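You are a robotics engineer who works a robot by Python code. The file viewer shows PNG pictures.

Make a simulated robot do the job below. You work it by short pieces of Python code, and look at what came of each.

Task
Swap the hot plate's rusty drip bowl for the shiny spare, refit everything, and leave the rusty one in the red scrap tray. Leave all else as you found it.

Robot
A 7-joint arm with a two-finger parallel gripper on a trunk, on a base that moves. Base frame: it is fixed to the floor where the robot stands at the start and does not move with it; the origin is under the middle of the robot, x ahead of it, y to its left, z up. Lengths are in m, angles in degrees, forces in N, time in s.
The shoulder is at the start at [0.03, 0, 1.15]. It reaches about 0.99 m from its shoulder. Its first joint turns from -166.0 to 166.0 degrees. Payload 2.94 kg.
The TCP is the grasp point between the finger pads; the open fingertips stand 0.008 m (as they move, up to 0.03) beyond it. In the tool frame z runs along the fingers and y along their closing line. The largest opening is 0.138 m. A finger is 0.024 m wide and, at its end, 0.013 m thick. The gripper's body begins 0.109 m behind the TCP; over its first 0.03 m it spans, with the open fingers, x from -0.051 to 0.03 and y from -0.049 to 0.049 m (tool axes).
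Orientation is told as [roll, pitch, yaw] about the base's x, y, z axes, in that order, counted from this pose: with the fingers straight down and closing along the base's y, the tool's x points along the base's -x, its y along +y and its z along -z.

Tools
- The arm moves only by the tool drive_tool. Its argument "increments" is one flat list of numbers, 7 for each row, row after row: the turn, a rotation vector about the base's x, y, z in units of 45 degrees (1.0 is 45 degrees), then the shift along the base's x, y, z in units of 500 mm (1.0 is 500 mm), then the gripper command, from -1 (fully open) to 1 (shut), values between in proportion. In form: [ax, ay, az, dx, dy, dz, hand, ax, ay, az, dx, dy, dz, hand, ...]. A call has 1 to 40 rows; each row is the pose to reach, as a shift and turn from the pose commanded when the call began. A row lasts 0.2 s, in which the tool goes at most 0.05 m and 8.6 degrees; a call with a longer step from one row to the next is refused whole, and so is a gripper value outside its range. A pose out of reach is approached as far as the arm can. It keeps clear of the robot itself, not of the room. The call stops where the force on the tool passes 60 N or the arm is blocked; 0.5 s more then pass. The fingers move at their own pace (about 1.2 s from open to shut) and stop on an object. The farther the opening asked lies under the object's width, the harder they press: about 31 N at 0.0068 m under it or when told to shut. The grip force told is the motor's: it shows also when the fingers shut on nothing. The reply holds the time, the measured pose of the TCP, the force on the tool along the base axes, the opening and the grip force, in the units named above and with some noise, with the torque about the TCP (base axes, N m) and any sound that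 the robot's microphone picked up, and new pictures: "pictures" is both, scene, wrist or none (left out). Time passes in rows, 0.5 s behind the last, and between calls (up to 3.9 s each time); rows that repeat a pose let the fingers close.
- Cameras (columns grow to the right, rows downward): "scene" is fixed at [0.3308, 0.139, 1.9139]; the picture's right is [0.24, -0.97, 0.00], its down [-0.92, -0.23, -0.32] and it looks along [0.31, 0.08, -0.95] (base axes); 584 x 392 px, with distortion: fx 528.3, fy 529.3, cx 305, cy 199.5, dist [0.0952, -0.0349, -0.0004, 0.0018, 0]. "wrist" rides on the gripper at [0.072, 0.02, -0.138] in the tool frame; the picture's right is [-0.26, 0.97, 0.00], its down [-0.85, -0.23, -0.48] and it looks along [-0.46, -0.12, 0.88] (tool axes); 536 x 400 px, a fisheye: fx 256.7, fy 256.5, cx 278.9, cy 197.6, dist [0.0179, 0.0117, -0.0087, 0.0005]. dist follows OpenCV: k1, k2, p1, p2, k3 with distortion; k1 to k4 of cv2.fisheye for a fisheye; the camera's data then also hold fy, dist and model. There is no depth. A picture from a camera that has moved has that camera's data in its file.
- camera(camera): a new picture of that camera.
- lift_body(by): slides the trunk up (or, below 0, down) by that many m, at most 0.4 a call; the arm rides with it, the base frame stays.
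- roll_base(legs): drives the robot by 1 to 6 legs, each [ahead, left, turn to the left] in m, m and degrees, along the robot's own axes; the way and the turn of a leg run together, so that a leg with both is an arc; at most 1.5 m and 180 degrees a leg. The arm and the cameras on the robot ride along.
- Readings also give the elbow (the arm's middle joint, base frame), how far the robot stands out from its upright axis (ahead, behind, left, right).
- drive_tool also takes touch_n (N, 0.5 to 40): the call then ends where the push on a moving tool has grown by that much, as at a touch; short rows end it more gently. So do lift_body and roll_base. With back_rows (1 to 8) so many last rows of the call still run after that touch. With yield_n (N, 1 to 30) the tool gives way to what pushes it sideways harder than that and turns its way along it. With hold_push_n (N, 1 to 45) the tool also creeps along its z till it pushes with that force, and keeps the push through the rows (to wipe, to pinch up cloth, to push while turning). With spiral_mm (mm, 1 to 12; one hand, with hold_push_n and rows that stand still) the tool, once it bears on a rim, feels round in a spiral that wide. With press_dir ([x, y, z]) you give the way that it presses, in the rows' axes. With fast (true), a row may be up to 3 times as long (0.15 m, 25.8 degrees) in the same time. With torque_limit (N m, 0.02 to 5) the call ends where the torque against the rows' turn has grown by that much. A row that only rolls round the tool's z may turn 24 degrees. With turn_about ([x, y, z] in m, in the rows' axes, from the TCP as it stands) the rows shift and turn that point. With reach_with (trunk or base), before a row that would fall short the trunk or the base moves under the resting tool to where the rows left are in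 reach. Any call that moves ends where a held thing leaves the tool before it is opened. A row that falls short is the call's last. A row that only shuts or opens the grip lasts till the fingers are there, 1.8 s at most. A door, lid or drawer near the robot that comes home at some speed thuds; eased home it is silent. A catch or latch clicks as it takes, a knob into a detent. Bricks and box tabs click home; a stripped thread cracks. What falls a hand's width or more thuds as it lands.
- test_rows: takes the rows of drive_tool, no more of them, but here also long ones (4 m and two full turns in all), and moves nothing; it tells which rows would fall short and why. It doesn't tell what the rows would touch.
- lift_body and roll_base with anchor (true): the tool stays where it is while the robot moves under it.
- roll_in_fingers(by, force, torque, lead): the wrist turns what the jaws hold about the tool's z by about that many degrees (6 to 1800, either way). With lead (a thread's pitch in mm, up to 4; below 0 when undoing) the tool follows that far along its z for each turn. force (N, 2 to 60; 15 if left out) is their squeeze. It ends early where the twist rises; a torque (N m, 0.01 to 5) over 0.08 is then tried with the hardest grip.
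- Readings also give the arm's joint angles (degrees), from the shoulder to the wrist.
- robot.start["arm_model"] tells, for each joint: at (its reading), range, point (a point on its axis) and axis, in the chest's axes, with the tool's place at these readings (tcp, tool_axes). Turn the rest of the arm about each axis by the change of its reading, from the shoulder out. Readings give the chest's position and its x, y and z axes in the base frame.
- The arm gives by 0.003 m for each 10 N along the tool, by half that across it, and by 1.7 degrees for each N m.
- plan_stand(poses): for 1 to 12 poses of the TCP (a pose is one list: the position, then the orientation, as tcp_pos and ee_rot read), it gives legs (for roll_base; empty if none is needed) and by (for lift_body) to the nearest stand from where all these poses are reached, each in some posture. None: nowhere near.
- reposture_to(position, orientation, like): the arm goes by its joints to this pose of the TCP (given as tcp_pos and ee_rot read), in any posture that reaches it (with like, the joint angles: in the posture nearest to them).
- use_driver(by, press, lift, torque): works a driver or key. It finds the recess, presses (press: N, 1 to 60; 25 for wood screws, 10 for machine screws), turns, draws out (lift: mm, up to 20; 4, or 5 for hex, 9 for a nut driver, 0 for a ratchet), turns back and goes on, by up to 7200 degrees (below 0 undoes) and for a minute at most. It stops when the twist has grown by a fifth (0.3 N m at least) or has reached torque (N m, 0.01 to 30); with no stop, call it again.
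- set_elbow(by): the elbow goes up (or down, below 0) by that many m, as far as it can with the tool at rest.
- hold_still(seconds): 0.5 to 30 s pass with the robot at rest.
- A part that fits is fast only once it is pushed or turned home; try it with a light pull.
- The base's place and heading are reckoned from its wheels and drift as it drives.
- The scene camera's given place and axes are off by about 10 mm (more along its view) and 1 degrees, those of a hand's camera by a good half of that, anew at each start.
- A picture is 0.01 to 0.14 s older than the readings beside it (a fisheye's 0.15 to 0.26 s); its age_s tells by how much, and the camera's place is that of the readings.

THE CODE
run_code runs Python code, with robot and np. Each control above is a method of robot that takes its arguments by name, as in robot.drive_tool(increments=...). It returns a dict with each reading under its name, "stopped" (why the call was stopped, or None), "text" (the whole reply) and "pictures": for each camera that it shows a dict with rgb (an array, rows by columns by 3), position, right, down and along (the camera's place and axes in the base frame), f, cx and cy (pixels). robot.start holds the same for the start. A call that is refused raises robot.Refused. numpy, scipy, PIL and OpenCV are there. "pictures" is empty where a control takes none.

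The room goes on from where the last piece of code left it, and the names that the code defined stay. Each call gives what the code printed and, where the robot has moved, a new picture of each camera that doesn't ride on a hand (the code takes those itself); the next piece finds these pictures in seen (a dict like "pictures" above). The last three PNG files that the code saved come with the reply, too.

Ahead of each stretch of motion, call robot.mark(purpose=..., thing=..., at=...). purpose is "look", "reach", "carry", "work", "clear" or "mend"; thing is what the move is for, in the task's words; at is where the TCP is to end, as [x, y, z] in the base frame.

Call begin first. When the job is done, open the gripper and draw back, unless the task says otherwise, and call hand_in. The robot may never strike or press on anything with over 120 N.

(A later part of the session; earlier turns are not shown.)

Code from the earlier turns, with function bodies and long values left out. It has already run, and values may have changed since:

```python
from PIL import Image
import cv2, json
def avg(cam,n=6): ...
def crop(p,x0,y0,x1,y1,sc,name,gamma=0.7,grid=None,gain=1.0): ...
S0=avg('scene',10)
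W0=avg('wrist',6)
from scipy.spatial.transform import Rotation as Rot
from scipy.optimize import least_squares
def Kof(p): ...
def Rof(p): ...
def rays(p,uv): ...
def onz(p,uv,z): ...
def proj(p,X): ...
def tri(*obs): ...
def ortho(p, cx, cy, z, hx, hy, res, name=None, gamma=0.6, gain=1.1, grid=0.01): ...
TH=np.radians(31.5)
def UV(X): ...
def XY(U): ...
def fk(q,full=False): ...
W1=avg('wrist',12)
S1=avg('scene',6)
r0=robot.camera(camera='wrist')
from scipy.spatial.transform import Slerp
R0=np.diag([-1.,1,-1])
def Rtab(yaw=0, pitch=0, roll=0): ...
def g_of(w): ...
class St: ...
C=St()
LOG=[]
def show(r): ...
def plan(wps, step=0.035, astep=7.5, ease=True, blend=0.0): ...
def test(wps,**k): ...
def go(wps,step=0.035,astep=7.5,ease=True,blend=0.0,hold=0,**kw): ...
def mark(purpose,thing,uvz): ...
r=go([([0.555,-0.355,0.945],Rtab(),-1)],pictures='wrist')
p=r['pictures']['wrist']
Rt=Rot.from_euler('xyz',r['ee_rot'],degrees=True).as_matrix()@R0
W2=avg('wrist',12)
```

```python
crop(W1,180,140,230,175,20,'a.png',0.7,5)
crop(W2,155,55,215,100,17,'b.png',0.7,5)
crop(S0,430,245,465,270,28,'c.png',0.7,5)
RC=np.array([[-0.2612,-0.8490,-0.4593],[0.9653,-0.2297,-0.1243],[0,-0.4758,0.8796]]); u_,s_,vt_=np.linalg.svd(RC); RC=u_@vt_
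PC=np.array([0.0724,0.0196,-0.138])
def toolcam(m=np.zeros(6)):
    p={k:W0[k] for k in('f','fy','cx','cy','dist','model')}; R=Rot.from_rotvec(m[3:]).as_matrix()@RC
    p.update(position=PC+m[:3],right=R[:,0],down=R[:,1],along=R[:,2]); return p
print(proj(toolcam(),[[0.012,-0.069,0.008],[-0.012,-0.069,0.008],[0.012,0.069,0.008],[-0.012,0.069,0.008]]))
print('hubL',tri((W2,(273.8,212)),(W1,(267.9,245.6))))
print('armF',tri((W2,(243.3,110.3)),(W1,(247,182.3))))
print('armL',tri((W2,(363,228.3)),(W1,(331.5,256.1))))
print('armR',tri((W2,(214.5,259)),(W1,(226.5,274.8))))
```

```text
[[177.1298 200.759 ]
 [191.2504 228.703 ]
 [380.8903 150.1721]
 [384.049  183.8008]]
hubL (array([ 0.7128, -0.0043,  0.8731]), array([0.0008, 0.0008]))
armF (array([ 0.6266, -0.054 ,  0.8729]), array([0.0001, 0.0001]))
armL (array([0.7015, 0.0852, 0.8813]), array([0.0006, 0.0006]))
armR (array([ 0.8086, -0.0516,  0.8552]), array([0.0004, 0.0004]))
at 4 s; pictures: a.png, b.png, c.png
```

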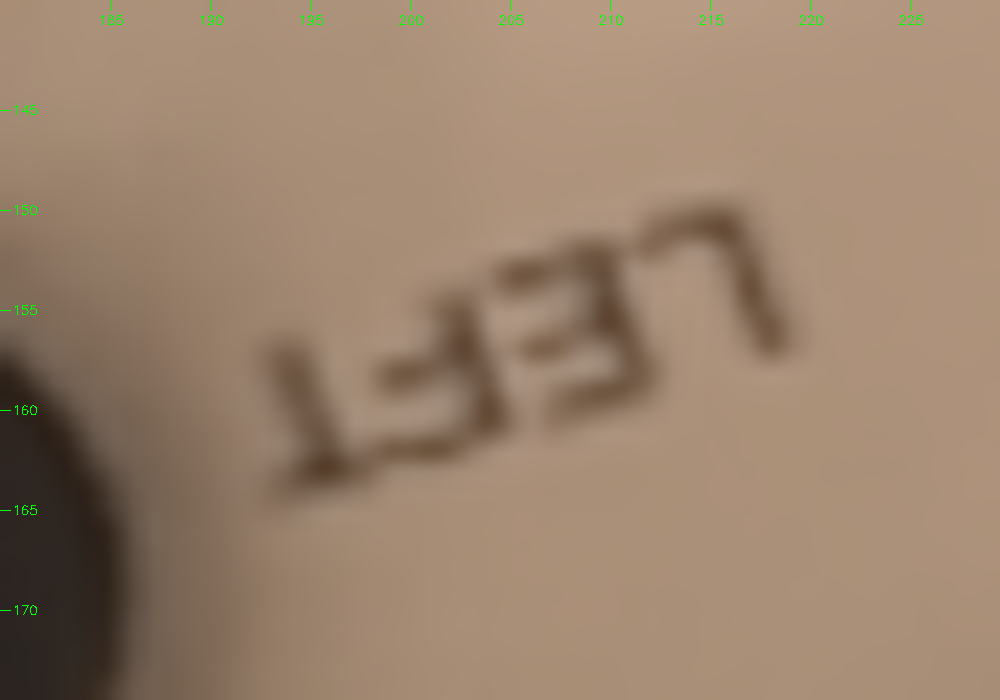

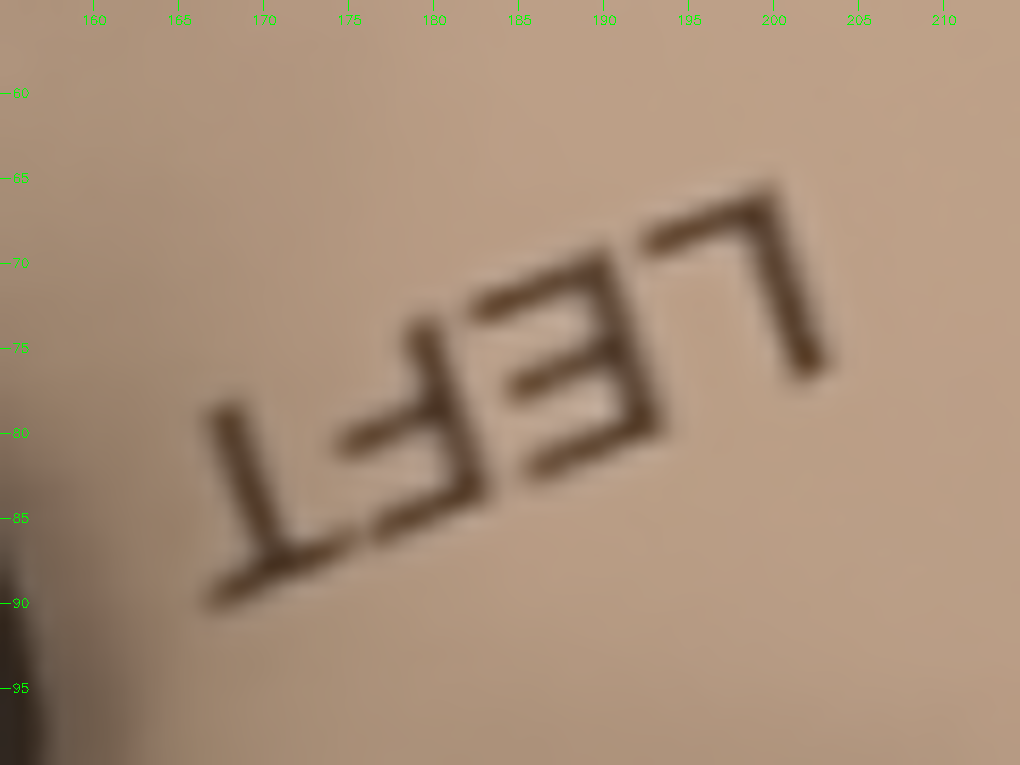

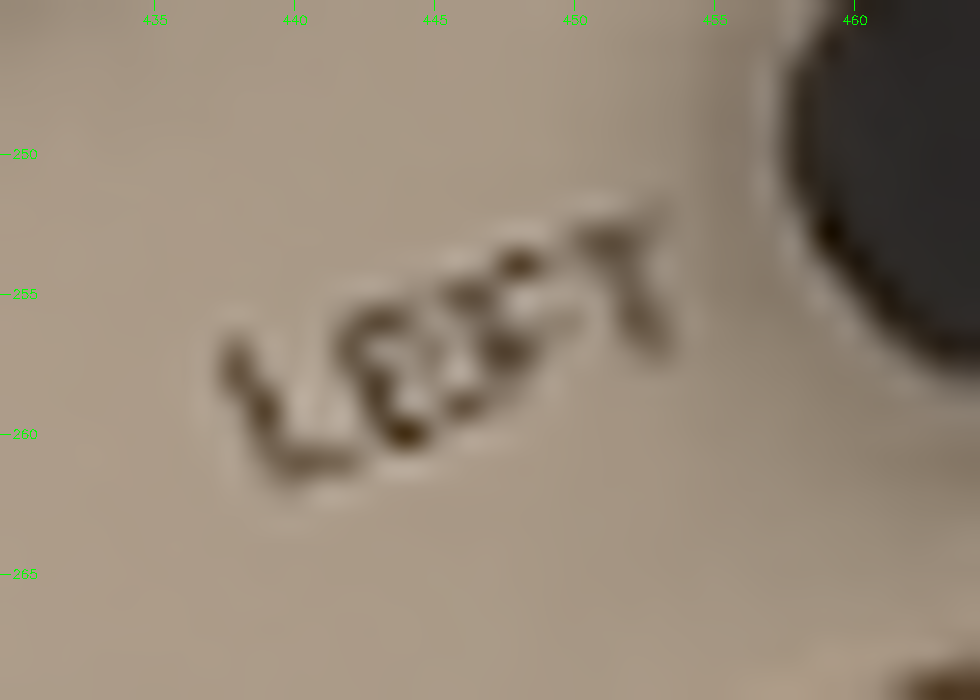

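```python
from scipy.ndimage import map_coordinates, gaussian_filter1d
def toolpose(p):
    Rt=Rof(p)@RC.T; return p['position']-Rt@PC,Rt
def mk(p,pos,R):
    q=dict(p); q.update(position=pos,right=R[:,0],down=R[:,1],along=R[:,2]); return q
def wcam(p,m,e=None):
    t,Rt=toolpose(p)
    if e is not None: t=t+e[:3]; Rt=Rot.from_rotvec(e[3:]).as_matrix()@Rt
    return mk(p,t+Rt@(PC+m[:3]),Rt@Rot.from_rotvec(m[3:]).as_matrix()@RC)
def scam(p,m): return mk(p,p['position']+m[:3],Rot.from_rotvec(m[3:]).as_matrix()@Rof(p))
def snap(p,uv,nrm,L=5,sign=1,thr=8,ch=None):
    g=p['rgb'].mean(2) if ch is None else p['rgb']@np.array(ch); out=[]; ts=np.arange(-L,L+.01,0.1)
    for a,n in zip(uv,nrm):
        if not(L<a[0]<g.shape[1]-L and L<a[1]<g.shape[0]-L): continue
        pr=map_coordinates(g,[a[1]+ts*n[1],a[0]+ts*n[0]],order=1); d=gaussian_filter1d(pr,6,order=1,mode='nearest')*10
        d=np.abs(d) if sign==0 else d*sign
        i=d.argmax()
        if d[i]>thr and 3<i<len(ts)-4: out.append(a+ts[i]*n)
    return np.array(out)
def ell(p,c,a,b,ang=0,rng=(0,360),L=6,thr=10,n=72,sign=1):
    t=np.radians(np.linspace(*rng,n,endpoint=False)); Rm=np.array([[np.cos(ang),-np.sin(ang)],[np.sin(ang),np.cos(ang)]])
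    uv=np.c_[a*np.cos(t),b*np.sin(t)]@Rm.T+c; nr=np.c_[b*np.cos(t),a*np.sin(t)]@Rm.T; nr/=np.linalg.norm(nr,axis=1)[:,None]
    return snap(p,uv,nr,L,sign,thr)
def poly(p,pts,n=20,L=4,sign=0,thr=3,ch=None):
    pts=np.array(pts,float); s=np.r_[0,np.cumsum(np.linalg.norm(np.diff(pts,axis=0),axis=1))]; t=np.linspace(0,s[-1],n)
    k=min(2,len(pts)-1); uv=np.c_[np.polyval(np.polyfit(s,pts[:,0],k),t),np.polyval(np.polyfit(s,pts[:,1],k),t)]
    d=np.gradient(uv,axis=0); nr=np.c_[-d[:,1],d[:,0]]; nr/=np.linalg.norm(nr,axis=1)[:,None]
    return snap(p,uv,nr,L,sign,thr,ch)
V={'S':S0,'W0':W0,'W1':W1,'W2':W2}
RING=[('S','L',ell(S0,(403.5,205),45,43,0.3)),('S','R',ell(S0,(507.7,172),46,41,0.35)),
 ('W1','L',ell(W1,(269.5,230),69,56,0.03)),('W2','L',ell(W2,(275,187.5),98,87.5)),
 ('W1','R',np.vstack([poly(W1,[(140,220),(115,214),(98,219)],10,5,thr=10),poly(W1,[(95,222),(88,240),(97,268)],10,5,thr=10),poly(W1,[(175,248),(186,277),(178,294)],10,5,thr=10)])),
 ('W2','R',np.vstack([poly(W2,[(140,215),(110,186),(72,175)],12,5,thr=10),poly(W2,[(60,178),(43,205),(55,245)],12,6,thr=10)])),
 ('W0','R',np.vstack([poly(W0,[(420,302.5),(392,312),(368,331)],12,4,thr=10),poly(W0,[(366.5,335),(367,343),(376,349.5)],6,4,thr=10)])),
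 ('W0','L',np.vstack([poly(W0,[(501,233),(510,228.5),(520,227.5)],6,4,thr=10),poly(W0,[(524,229),(529,238),(528.5,249)],6,4,thr=10),poly(W0,[(480,296.5),(491,292),(501,285.5)],6,4,thr=10)]))]
LINES=[('S','back',poly(S0,[(346,169.2),(440,139.5),(525,113.5)],20)),('W1','back',poly(W1,[(150,305),(250,295.5),(350,277)],20,3)),('W2','back',poly(W2,[(155,300),(270,287),(380,263)],20,3)),
 ('W1','left',poly(W1,[(334.5,112),(349,190),(357.5,265)],20,3)),('W2','left',poly(W2,[(368,20),(381,80),(388.5,140)],14,3))]
for nm in V:
    a=crop(V[nm],0,0,V[nm]['rgb'].shape[1],V[nm]['rgb'].shape[0],2,'t.png')
    for v,_,pts in RING+LINES:
        if v==nm:
            for q in pts: cv2.circle(a,tuple(int(x) for x in (q+.5)*2),1,(0,255,0),-1)
    V[nm]['dbg']=a[:780,-1072:]
Image.fromarray(np.vstack([np.hstack([V['S']['dbg'],V['W0']['dbg']]),np.hstack([V['W1']['dbg'],V['W2']['dbg']])])).save('t.png')
```

```text
at 4 s; pictures: none, as the robot has not moved
```

View /workdir/runs/start0/t.png

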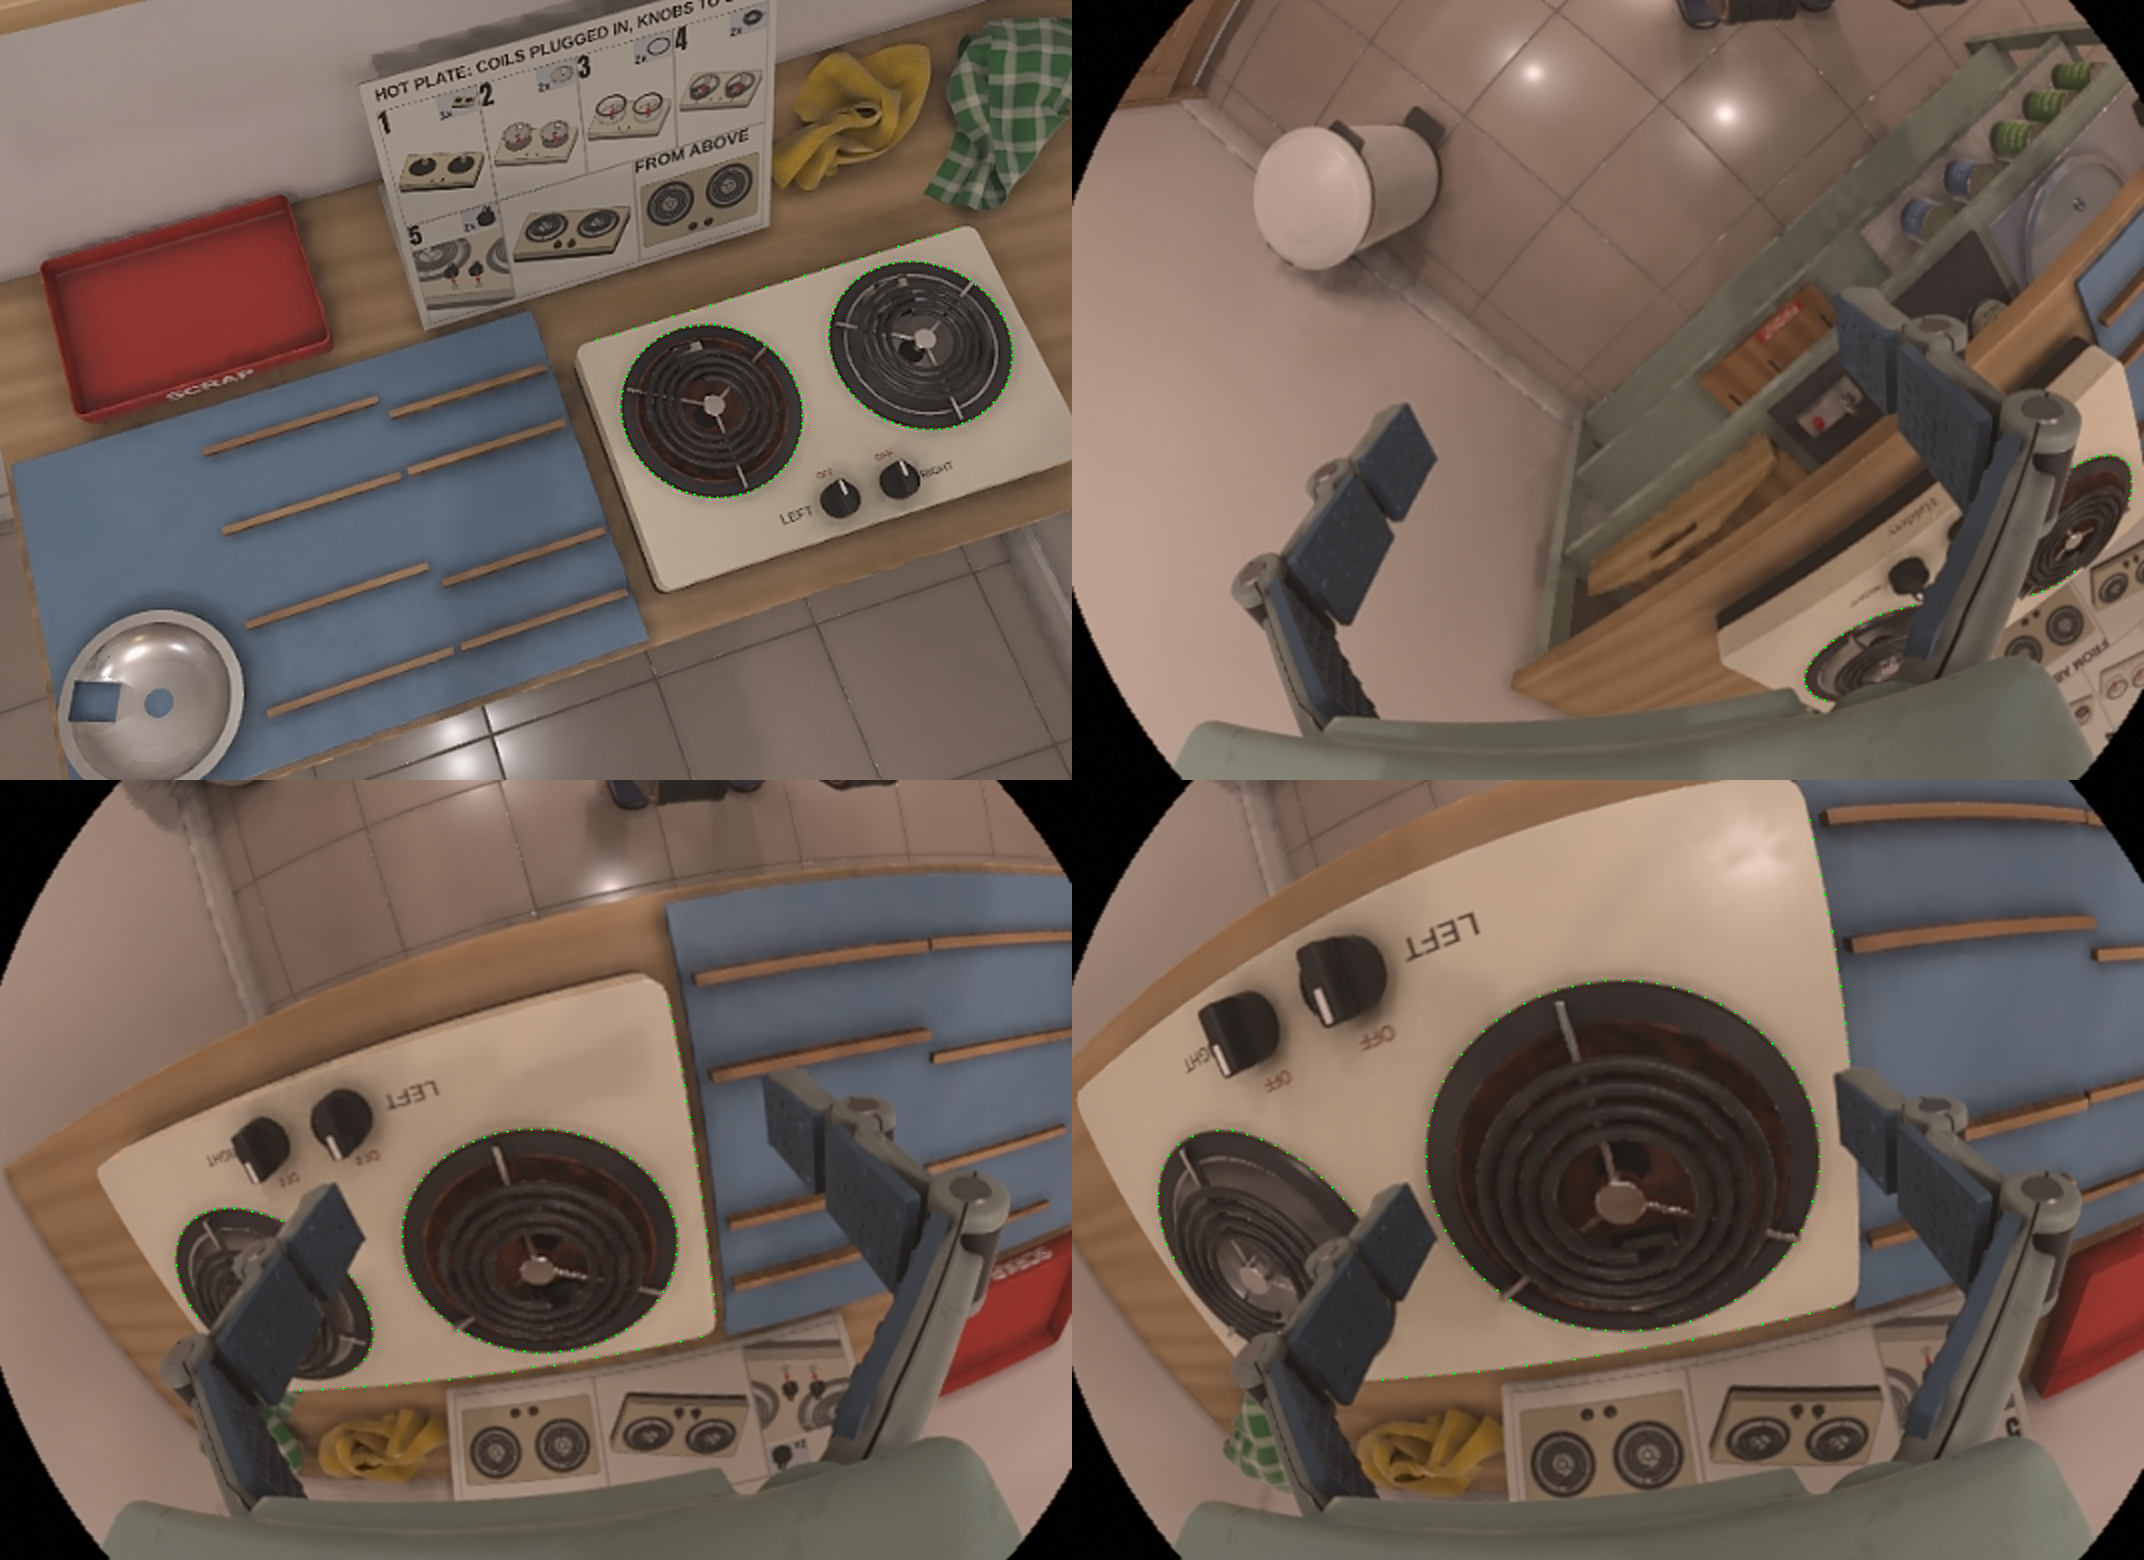

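```python
def t3(x,y): return ((x+.5)/3-.5,(y+.5)/3-.5)
PTS={'hubL':{'S':(404.6,202.2),'W0':(500.3,270.3),'W1':(267.9,245.8),'W2':(273.8,212.1)},
'armF':{'S':(420.8,243.3),'W1':(247,182.5),'W2':(243.3,110.5)},
'armL':{'S':(361,194),'W1':(331.5,256.1),'W2':(363,228.3),'W0':(527.8,254)},
'armR':{'S':(430.5,173),'W1':(226.5,274.8),'W2':(214.5,259)},
'Lc':{'S':(439.7,261.3),'W1':(215.7,150.4),'W2':(199,66.7)},
'Tc':{'S':(451.5,253),'W1':(195.8,163),'W2':(170.8,87.8)},
'A1r':{'S':t3(1084,888),'W1':t3(1044,298),'W2':t3(1134,57)},
'A2r':{'S':t3(1050,796),'W1':t3(1069,445),'W2':t3(1171,248)},
'A2l':{'S':t3(808,875),'W1':t3(1396,381),'W2':t3(1536,213)},
'B1r':{'S':t3(992,633),'W1':t3(1096,668)},
'B2r':{'S':t3(963,552),'W1':t3(1103,758),'W2':t3(1200,692)},
'C2r':{'S':t3(786,849),'W1':t3(1401,417),'W2':t3(1538,263)},
'D1l':{'S':t3(479,797),'W1':t3(1597,523)},
'matFR':{'S':t3(1116,958),'W1':t3(999,186),'W0':t3(1509,425)},
'matBR':{'S':t3(940,466),'W1':t3(1090,832),'W2':t3(1175,795)},
'cardL':{'S':(382.6,101.3),'W1':t3(844,997),'W2':t3(864,1012),'W0':(496,312.1)},
'cardR':{'S':(412.3,92.4),'W1':t3(743,1007),'W2':t3(736,1026)}}
FING=[(0.138,[(167,200.2),(182.7,229.3),(380,147.3),(383.7,182)])]
SAME=[['armF','armL','armR'],['A1r','A2r','A2l','B1r','B2r'],['matFR','matBR'],['C2r','D1l']]
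PAR={'m':np.zeros(6),'s':np.zeros(6),'L':np.array([0.606,-0.376]),'R':np.array([0.606,-0.61]),'g':np.array([0.094,0.86,0.004]),'ln':np.array([0.72,-0.25,0.]),'fw':np.array([0.012,0.])}
EXTRA=[]
def cams(P):
    return {k:(scam(v,P['s']) if k.startswith('S') else wcam(v,P['m'],P['e'+k])) for k,v in V.items()}
def curve_res(c,pts,fun):
    f0=fun(c,pts); gx=fun(c,pts+[.5,0])-f0; gy=fun(c,pts+[0,.5])-f0
    return f0/(2*np.hypot(gx,gy)+1e-12)
def resid(P,verbose=False):
    cs=cams(P); out={}
    Rr,zt,h=P['g']
    for v,w,pts in RING:
        f=lambda c,q: np.minimum(np.linalg.norm(UV(onz(c,q,zt+0.001))[:,:2]-P[w],axis=1),np.linalg.norm(UV(onz(c,q,zt+h))[:,:2]-P[w],axis=1))-Rr
        out['ring'+v+w]=curve_res(cs[v],pts,f)/0.6
    for v,w,pts in LINES:
        def f(c,q):
            X=UV(onz(c,q,zt)); a=P['ln'][2]
            return X[:,0]+a*(X[:,1]+0.376)-P['ln'][0] if w=='back' else X[:,1]-a*(X[:,0]-0.606)-P['ln'][1]
        out['line'+v+w]=curve_res(cs[v],pts,f)/0.7
    for k,o in PTS.items():
        out[k]=np.concatenate([proj(cs[v],XY(P[k]))[0]-uv for v,uv in o.items()])/0.5
    for g in SAME: z=np.array([P[k][2] for k in g]); out['same'+g[0]]=(z-z.mean())/0.0004
    out['txt']=(np.array([P['Lc'][2],P['Tc'][2]])-zt)/0.0003
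    for i,(w,uv) in enumerate(FING):
        a,dy=P['fw']; z=P['fz%d'%i][0]; y=w/2+dy
        out['fing%d'%i]=np.nan_to_num((proj(toolcam(P['m']),[[a,-y,z],[-a,-y,z],[a,y,z],[-a,y,z]])-uv).ravel()/0.6)
    out['fprior']=np.r_[(P['fw']-[0.012,0])/[0.001,0.001],(P['fz0']-0.008)/0.0007]
    out['pm']=P['m']/np.r_[[0.005]*3,[0.01]*3]; out['ps']=P['s']/np.r_[0.01,0.01,0.02,[0.017]*3]
    for k in V:
        if k.startswith('W'): out['pe'+k]=P['e'+k]/(np.r_[0.005,0.005,0.0007,0.001,0.001,0.012] if k=='W0' else np.r_[[0.0006]*3,[0.0012]*3])
    out['h']=np.array([(h-0.005)/0.003])
    for f in EXTRA: out.update(f(P,cs))
    if verbose: print({k:round(float(np.sqrt(np.mean(v**2))),2) for k,v in out.items()})
    return np.concatenate(list(out.values()))
def BA(showk=None):
    for k in V:
        if k.startswith('W'): PAR.setdefault('e'+k,np.zeros(6))
    for i in range(len(FING)): PAR.setdefault('fz%d'%i,np.array([0.008]))
    cs=cams(PAR)
    for k,o in PTS.items():
        if k not in PAR: PAR[k]=UV(tri(*[(cs[v],uv) for v,uv in o.items()])[0])
    ks=list(PAR); ix=np.cumsum([0]+[len(PAR[k]) for k in ks]); un=lambda x:{k:x[ix[i]:ix[i+1]] for i,k in enumerate(ks)}
    s=least_squares(lambda x:resid(un(x)),np.concatenate([PAR[k] for k in ks]),loss='soft_l1',x_scale=0.001,max_nfev=25)
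    PAR.update(un(s.x)); sd=un(np.sqrt(np.diag(np.linalg.pinv(s.jac.T@s.jac)))); resid(PAR,True)
    for k in (showk or ks): print(k,PAR[k],'+-',sd[k])
BA()
```

```text
{'ringSL': 0.25, 'ringSR': 0.29, 'ringW1L': 0.3, 'ringW2L': 0.23, 'ringW1R': 0.5, 'ringW2R': 0.37, 'ringW0R': 0.21, 'ringW0L': 0.28, 'lineSback': 0.17, 'lineW1back': 0.28, 'lineW2back': 0.21, 'lineW1left': 0.23, 'lineW2left': 0.2, 'hubL': 0.57, 'armF': 0.34, 'armL': 0.59, 'armR': 0.96, 'Lc': 0.35, 'Tc': 0.16, 'A1r': 0.67, 'A2r': 0.26, 'A2l': 1.41, 'B1r': 0.42, 'B2r': 0.44, 'C2r': 0.36, 'D1l': 0.22, 'matFR': 0.26, 'matBR': 0.34, 'cardL': 0.45, 'cardR': 0.32, 'samearmF': 0.06, 'sameA1r': 0.15, 'samematFR': 0.06, 'sameC2r': 0.01, 'txt': 2.94, 'fing0': 0.8, 'fprior': 1.84, 'pm': 1.34, 'ps': 0.62, 'peW0': 0.58, 'peW1': 3.04, 'peW2': 2.52, 'h': 0.61}
m [-0.0075  0.0023  0.0139  0.0048 -0.0054 -0.0028] +- [0.0037 0.0013 0.0075 0.0016 0.0021 0.0037]
s [-0.0057 -0.0024  0.0226 -0.007   0.0032 -0.0113] +- [0.0059 0.0062 0.01   0.0039 0.0046 0.004 ]
L [ 0.6081 -0.3679] +- [0.0047 0.0048]
R [ 0.6071 -0.6073] +- [0.0049 0.0052]
g [0.0961 0.8555 0.0032] +- [0.0008 0.0081 0.0005]
ln [ 0.7216 -0.2518 -0.0043] +- [0.0051 0.0048 0.0041]
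fw [ 0.0114 -0.0031] +- [0.0007 0.0037]
eW0 [-0.0033 -0.0061  0.0001  0.0001  0.0001 -0.0032] +- [0.0027 0.0059 0.0006 0.001  0.001  0.0042]
eW1 [ 0.0002  0.0041  0.0004 -0.0017 -0.0006  0.003 ] +- [0.0006 0.0051 0.0006 0.0017 0.0012 0.0016]
eW2 [-0.      0.0035 -0.0009  0.0013  0.0001 -0.0001] +- [0.0006 0.0052 0.0008 0.0016 0.0011 0.0012]
fz0 [0.008] +- [0.0007]
hubL [ 0.6084 -0.3683  0.8725] +- [0.0048 0.0048 0.0082]
armF [ 0.5163 -0.3681  0.8641] +- [0.0044 0.0047 0.0082]
armL [ 0.6564 -0.2883  0.8641] +- [0.0049 0.0048 0.0082]
armR [ 0.6557 -0.4492  0.8641] +- [0.0051 0.0049 0.0082]
Lc [ 0.4704 -0.3939  0.8542] +- [0.0044 0.0048 0.0083]
Tc [ 0.4783 -0.4233  0.8554] +- [0.0044 0.0048 0.0081]
A1r [ 0.4599 -0.2219  0.8038] +- [0.0043 0.0048 0.0083]
A2r [ 0.5288 -0.2219  0.8039] +- [0.0045 0.0049 0.0083]
A2l [ 0.53   -0.0368  0.804 ] +- [0.0045 0.0055 0.0083]
B1r [ 0.6577 -0.2225  0.8039] +- [0.005  0.005  0.0083]
B2r [ 0.7247 -0.2228  0.8038] +- [0.0053 0.005  0.0083]
C2r [ 0.5527 -0.0303  0.8003] +- [0.0046 0.0055 0.0084]
D1l [0.6583 0.1674 0.8003] +- [0.0052 0.0066 0.0084]
matFR [ 0.408  -0.2288  0.7912] +- [0.0043 0.0048 0.0084]
matBR [ 0.8022 -0.2312  0.7913] +- [0.0058 0.0051 0.0084]
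cardL [ 0.8524 -0.4146  0.8528] +- [0.0063 0.0051 0.0083]
cardR [ 0.8537 -0.4876  0.8514] +- [0.0063 0.0052 0.0083]
at 4 s; pictures: none, as the robot has not moved
```

```python
def BA(showk=None):
    for k in V:
        if k.startswith('W'): PAR.setdefault('e'+k,np.zeros(6))
    for i in range(len(FING)): PAR.setdefault('fz%d'%i,np.array([0.008]))
    cs=cams(PAR)
    for k,o in PTS.items():
        if k not in PAR: PAR[k]=UV(tri(*[(cs[v],uv) for v,uv in o.items()])[0])
    ks=list(PAR); ix=np.cumsum([0]+[len(PAR[k]) for k in ks]); un=lambda x:{k:x[ix[i]:ix[i+1]] for i,k in enumerate(ks)}
    s=least_squares(lambda x:resid(un(x)),np.concatenate([PAR[k] for k in ks]),x_scale=0.001,max_nfev=20)
    PAR.update(un(s.x)); sd=un(np.sqrt(np.diag(np.linalg.pinv(s.jac.T@s.jac)))); resid(PAR,True)
    for k in (showk or ks): print(k,PAR[k],'+-',sd[k])
BA()
def orthoT(p,cu,cv,z,hu,hv,res,name=None,gamma=0.55,gain=1.2,grid=0.01,circles=(),pts=()):
    us=np.arange(cu+hu,cu-hu,-res); vs=np.arange(cv+hv,cv-hv,-res)
    X,Y=np.meshgrid(us,vs,indexing='ij'); uv=proj(p,XY(np.c_[X.ravel(),Y.ravel(),np.full(X.size,z)])).astype(np.float32)
    a=cv2.remap(p['rgb'].astype(np.float32),uv[:,0].reshape(X.shape),uv[:,1].reshape(X.shape),cv2.INTER_CUBIC)
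    a=np.ascontiguousarray((np.clip(a*gain/255,0,1)**gamma*255).astype(np.uint8))
    px=lambda u,v:(int(round((vs[0]-v)/res)),int(round((us[0]-u)/res)))
    if grid:
        gu=np.arange(np.ceil((cu-hu)/grid)*grid,cu+hu,grid); gv=np.arange(np.ceil((cv-hv)/grid)*grid,cv+hv,grid)
        for x in gu:
            cv2.putText(a,'%.2f'%x,(2,px(x,0)[1]+4),0,0.4,(0,255,0),1)
            for y in gv: cv2.circle(a,px(x,y),1,(0,255,0),-1)
        for y in gv: cv2.putText(a,'%.2f'%y,(px(0,y)[0]-20,14),0,0.38,(0,255,0),1)
    for u,v,r_ in circles: cv2.circle(a,px(u,v),int(round(r_/res)),(255,255,0),1)
    for u,v in pts: cv2.drawMarker(a,px(u,v),(255,0,255),cv2.MARKER_CROSS,14,1)
    if name: Image.fromarray(a).save(name)
    return a
cs=cams(PAR); L=PAR['L']; zt=PAR['g'][1]
orthoT(cs['W2'],L[0],L[1],PAR['hubL'][2]-0.004,0.11,0.11,0.0002,'a.png',circles=[(L[0],L[1],0.069)])
orthoT(cs['S'],L[0],L[1],PAR['hubL'][2]-0.004,0.11,0.11,0.0002,'b.png',circles=[(L[0],L[1],0.069)])
```

```text
{'ringSL': 0.21, 'ringSR': 0.17, 'ringW1L': 0.28, 'ringW2L': 0.24, 'ringW1R': 0.43, 'ringW2R': 0.41, 'ringW0R': 0.26, 'ringW0L': 0.28, 'lineSback': 0.22, 'lineW1back': 0.29, 'lineW2back': 0.16, 'lineW1left': 0.22, 'lineW2left': 0.19, 'hubL': 0.52, 'armF': 0.33, 'armL': 0.48, 'armR': 0.61, 'Lc': 0.13, 'Tc': 0.21, 'A1r': 0.79, 'A2r': 0.15, 'A2l': 0.72, 'B1r': 0.21, 'B2r': 0.53, 'C2r': 0.29, 'D1l': 0.08, 'matFR': 0.16, 'matBR': 0.32, 'cardL': 0.16, 'cardR': 0.27, 'samearmF': 0.14, 'sameA1r': 0.28, 'samematFR': 0.03, 'sameC2r': 0.03, 'txt': 0.03, 'fing0': 0.49, 'fprior': 0.26, 'pm': 0.74, 'ps': 0.78, 'peW0': 0.61, 'peW1': 0.96, 'peW2': 0.86, 'h': 0.63}
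m [-0.0042  0.0036  0.0064  0.0053 -0.0038  0.0005] +- [0.0009 0.0005 0.0019 0.0013 0.0018 0.0027]
s [ 0.004   0.0006  0.0218 -0.0147  0.0123 -0.0171] +- [0.0045 0.0041 0.0059 0.0035 0.0041 0.0029]
L [ 0.6    -0.3698] +- [0.0015 0.0007]
R [ 0.5979 -0.6064] +- [0.0017 0.0019]
g [0.0948 0.8659 0.0031] +- [0.0006 0.0026 0.0004]
ln [ 0.7119 -0.2553 -0.0094] +- [0.0021 0.0007 0.0032]
fw [0.012  0.0004] +- [0.0003 0.0009]
eW0 [-0.0027 -0.0057  0.0003 -0.     -0.0002 -0.0073] +- [0.0022 0.0026 0.0006 0.0009 0.0009 0.0035]
eW1 [ 0.0007  0.0007  0.0001 -0.0014 -0.0006  0.0013] +- [0.0005 0.0005 0.0005 0.001  0.001  0.0009]
eW2 [-0.0007 -0.0006 -0.0004  0.0011  0.0006 -0.001 ] +- [0.0005 0.0005 0.0005 0.001  0.001  0.001 ]
fz0 [0.0079] +- [0.0007]
hubL [ 0.6004 -0.3702  0.8827] +- [0.0017 0.0008 0.0028]
armF [ 0.509  -0.3692  0.8764] +- [0.0012 0.0008 0.0027]
armL [ 0.6467 -0.2916  0.8764] +- [0.0019 0.0008 0.0027]
armR [ 0.6449 -0.449   0.8765] +- [0.002  0.0013 0.0027]
Lc [ 0.4639 -0.3946  0.8659] +- [0.0011 0.0009 0.0026]
Tc [ 0.4717 -0.4241  0.8659] +- [0.0011 0.001  0.0026]
A1r [ 0.4542 -0.2254  0.817 ] +- [0.0012 0.0009 0.0029]
A2r [ 0.5218 -0.2258  0.8171] +- [0.0013 0.0009 0.0029]
A2l [ 0.5237 -0.0443  0.8173] +- [0.0015 0.002  0.0029]
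B1r [ 0.6481 -0.2267  0.8171] +- [0.002  0.0011 0.0029]
B2r [ 0.7138 -0.2276  0.817 ] +- [0.0023 0.0011 0.0029]
C2r [ 0.5467 -0.0361  0.8113] +- [0.0016 0.0021 0.0031]
D1l [0.6519 0.1581 0.8112] +- [0.0025 0.0034 0.0031]
matFR [ 0.4029 -0.2315  0.8034] +- [0.0012 0.001  0.0031]
matBR [ 0.7907 -0.2359  0.8034] +- [0.0029 0.0012 0.0031]
cardL [ 0.8409 -0.4171  0.8629] +- [0.0033 0.0014 0.0029]
cardR [ 0.8405 -0.4884  0.8625] +- [0.0034 0.0018 0.0031]
at 4 s; pictures: a.png, b.png
```

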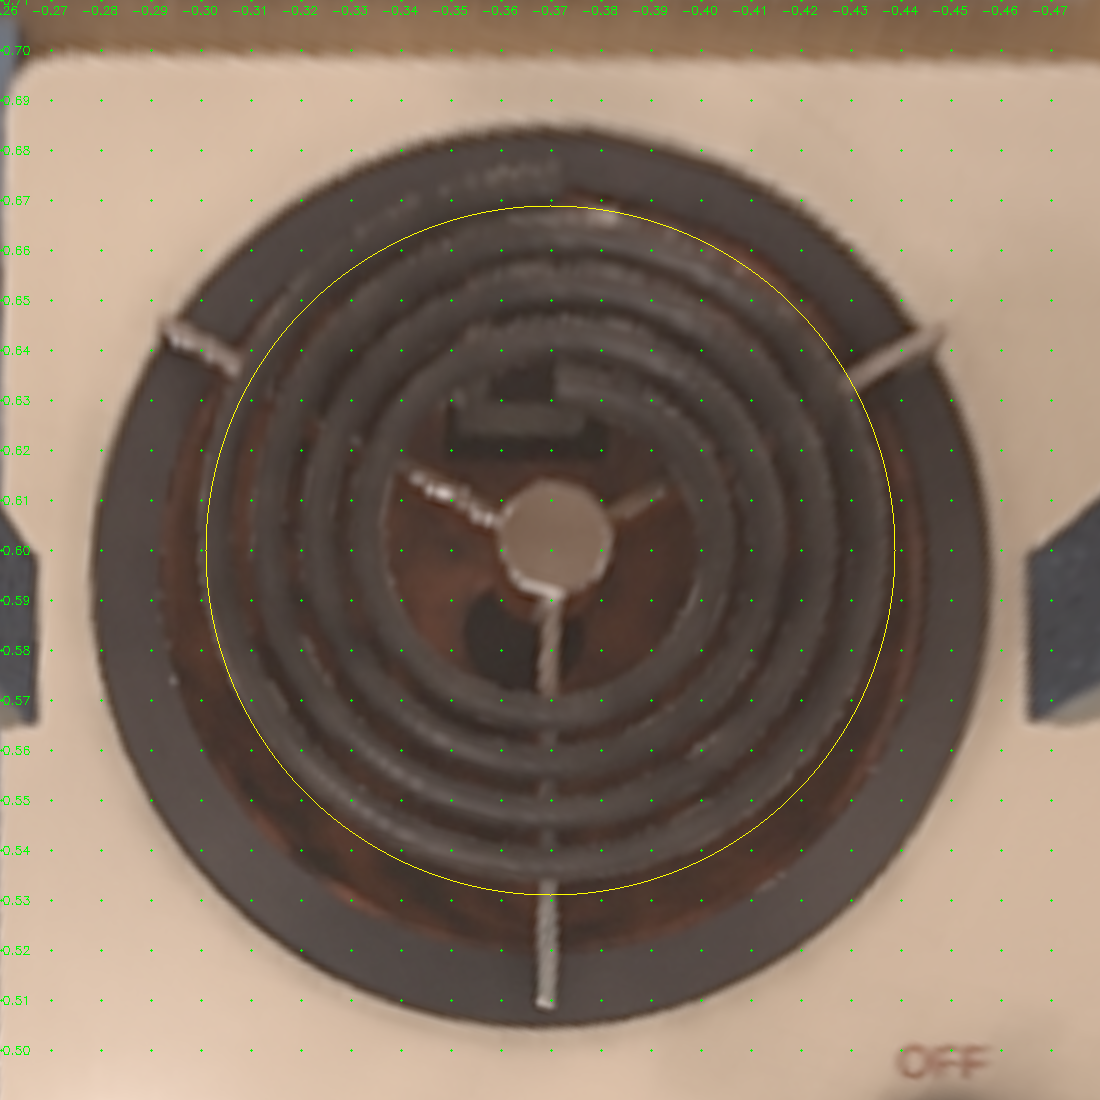

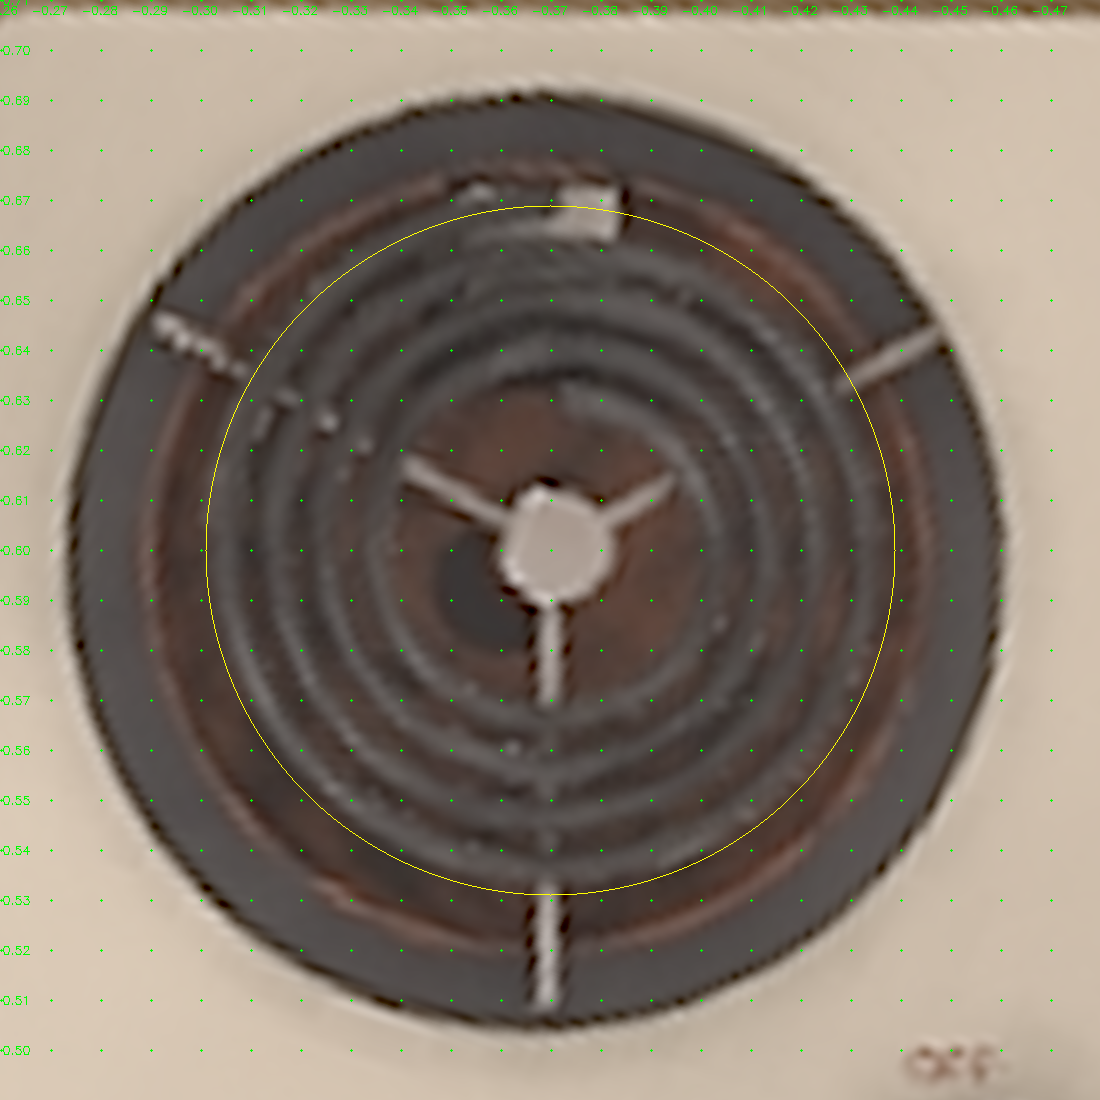

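```python
W2b=avg('wrist',30); V['W2']['rgb']=(W2b['rgb']*30+V['W2']['rgb']*12)/42; cs=cams(PAR)
def rprof(c,z,ang,rs):
    out=0
    for a in np.radians(np.linspace(ang-8,ang+8,9)):
        uv=proj(c,XY(np.c_[L[0]+rs*np.cos(a),L[1]+rs*np.sin(a),np.full(len(rs),z)])); g=c['rgb'][...,2]-0.5*c['rgb'][...,0]
        out=out+map_coordinates(g,[uv[:,1],uv[:,0]],order=1)
    out=out-gaussian_filter1d(out,30); return out/out.std()
rs=np.arange(0.028,0.072,0.0002)
for z in np.arange(0.878,0.892,0.001):
    print(round(z,3),[round(np.mean([np.mean(rprof(cs[a],z,an,rs)*rprof(cs[b],z,an,rs)) for an in (30,-30,90,-90,120,-120,150,-150)]),2) for a,b in(('S','W2'),('S','W1'),('W1','W2'))])
crop(W2,235,190,325,275,14,'a.png',0.9,10,3.2)
crop(W2,40,170,150,290,10,'b.png',0.8,10,2.0)
crop(W1,240,220,305,285,18,'c.png',0.9,10,3.2)
```

```text
0.878 [np.float64(0.49), np.float64(0.38), np.float64(0.81)]
0.879 [np.float64(0.57), np.float64(0.49), np.float64(0.85)]
0.88 [np.float64(0.64), np.float64(0.59), np.float64(0.88)]
0.881 [np.float64(0.71), np.float64(0.7), np.float64(0.9)]
0.882 [np.float64(0.76), np.float64(0.79), np.float64(0.91)]
0.883 [np.float64(0.81), np.float64(0.85), np.float64(0.92)]
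0.884 [np.float64(0.83), np.float64(0.89), np.float64(0.91)]
0.885 [np.float64(0.84), np.float64(0.89), np.float64(0.9)]
0.886 [np.float64(0.82), np.float64(0.86), np.float64(0.87)]
0.887 [np.float64(0.78), np.float64(0.79), np.float64(0.85)]
0.888 [np.float64(0.71), np.float64(0.69), np.float64(0.81)]
0.889 [np.float64(0.62), np.float64(0.59), np.float64(0.77)]
0.89 [np.float64(0.53), np.float64(0.49), np.float64(0.7)]
0.891 [np.float64(0.44), np.float64(0.42), np.float64(0.62)]
0.892 [np.float64(0.38), np.float64(0.34), np.float64(0.57)]
at 4 s; pictures: a.png, b.png, c.png
```

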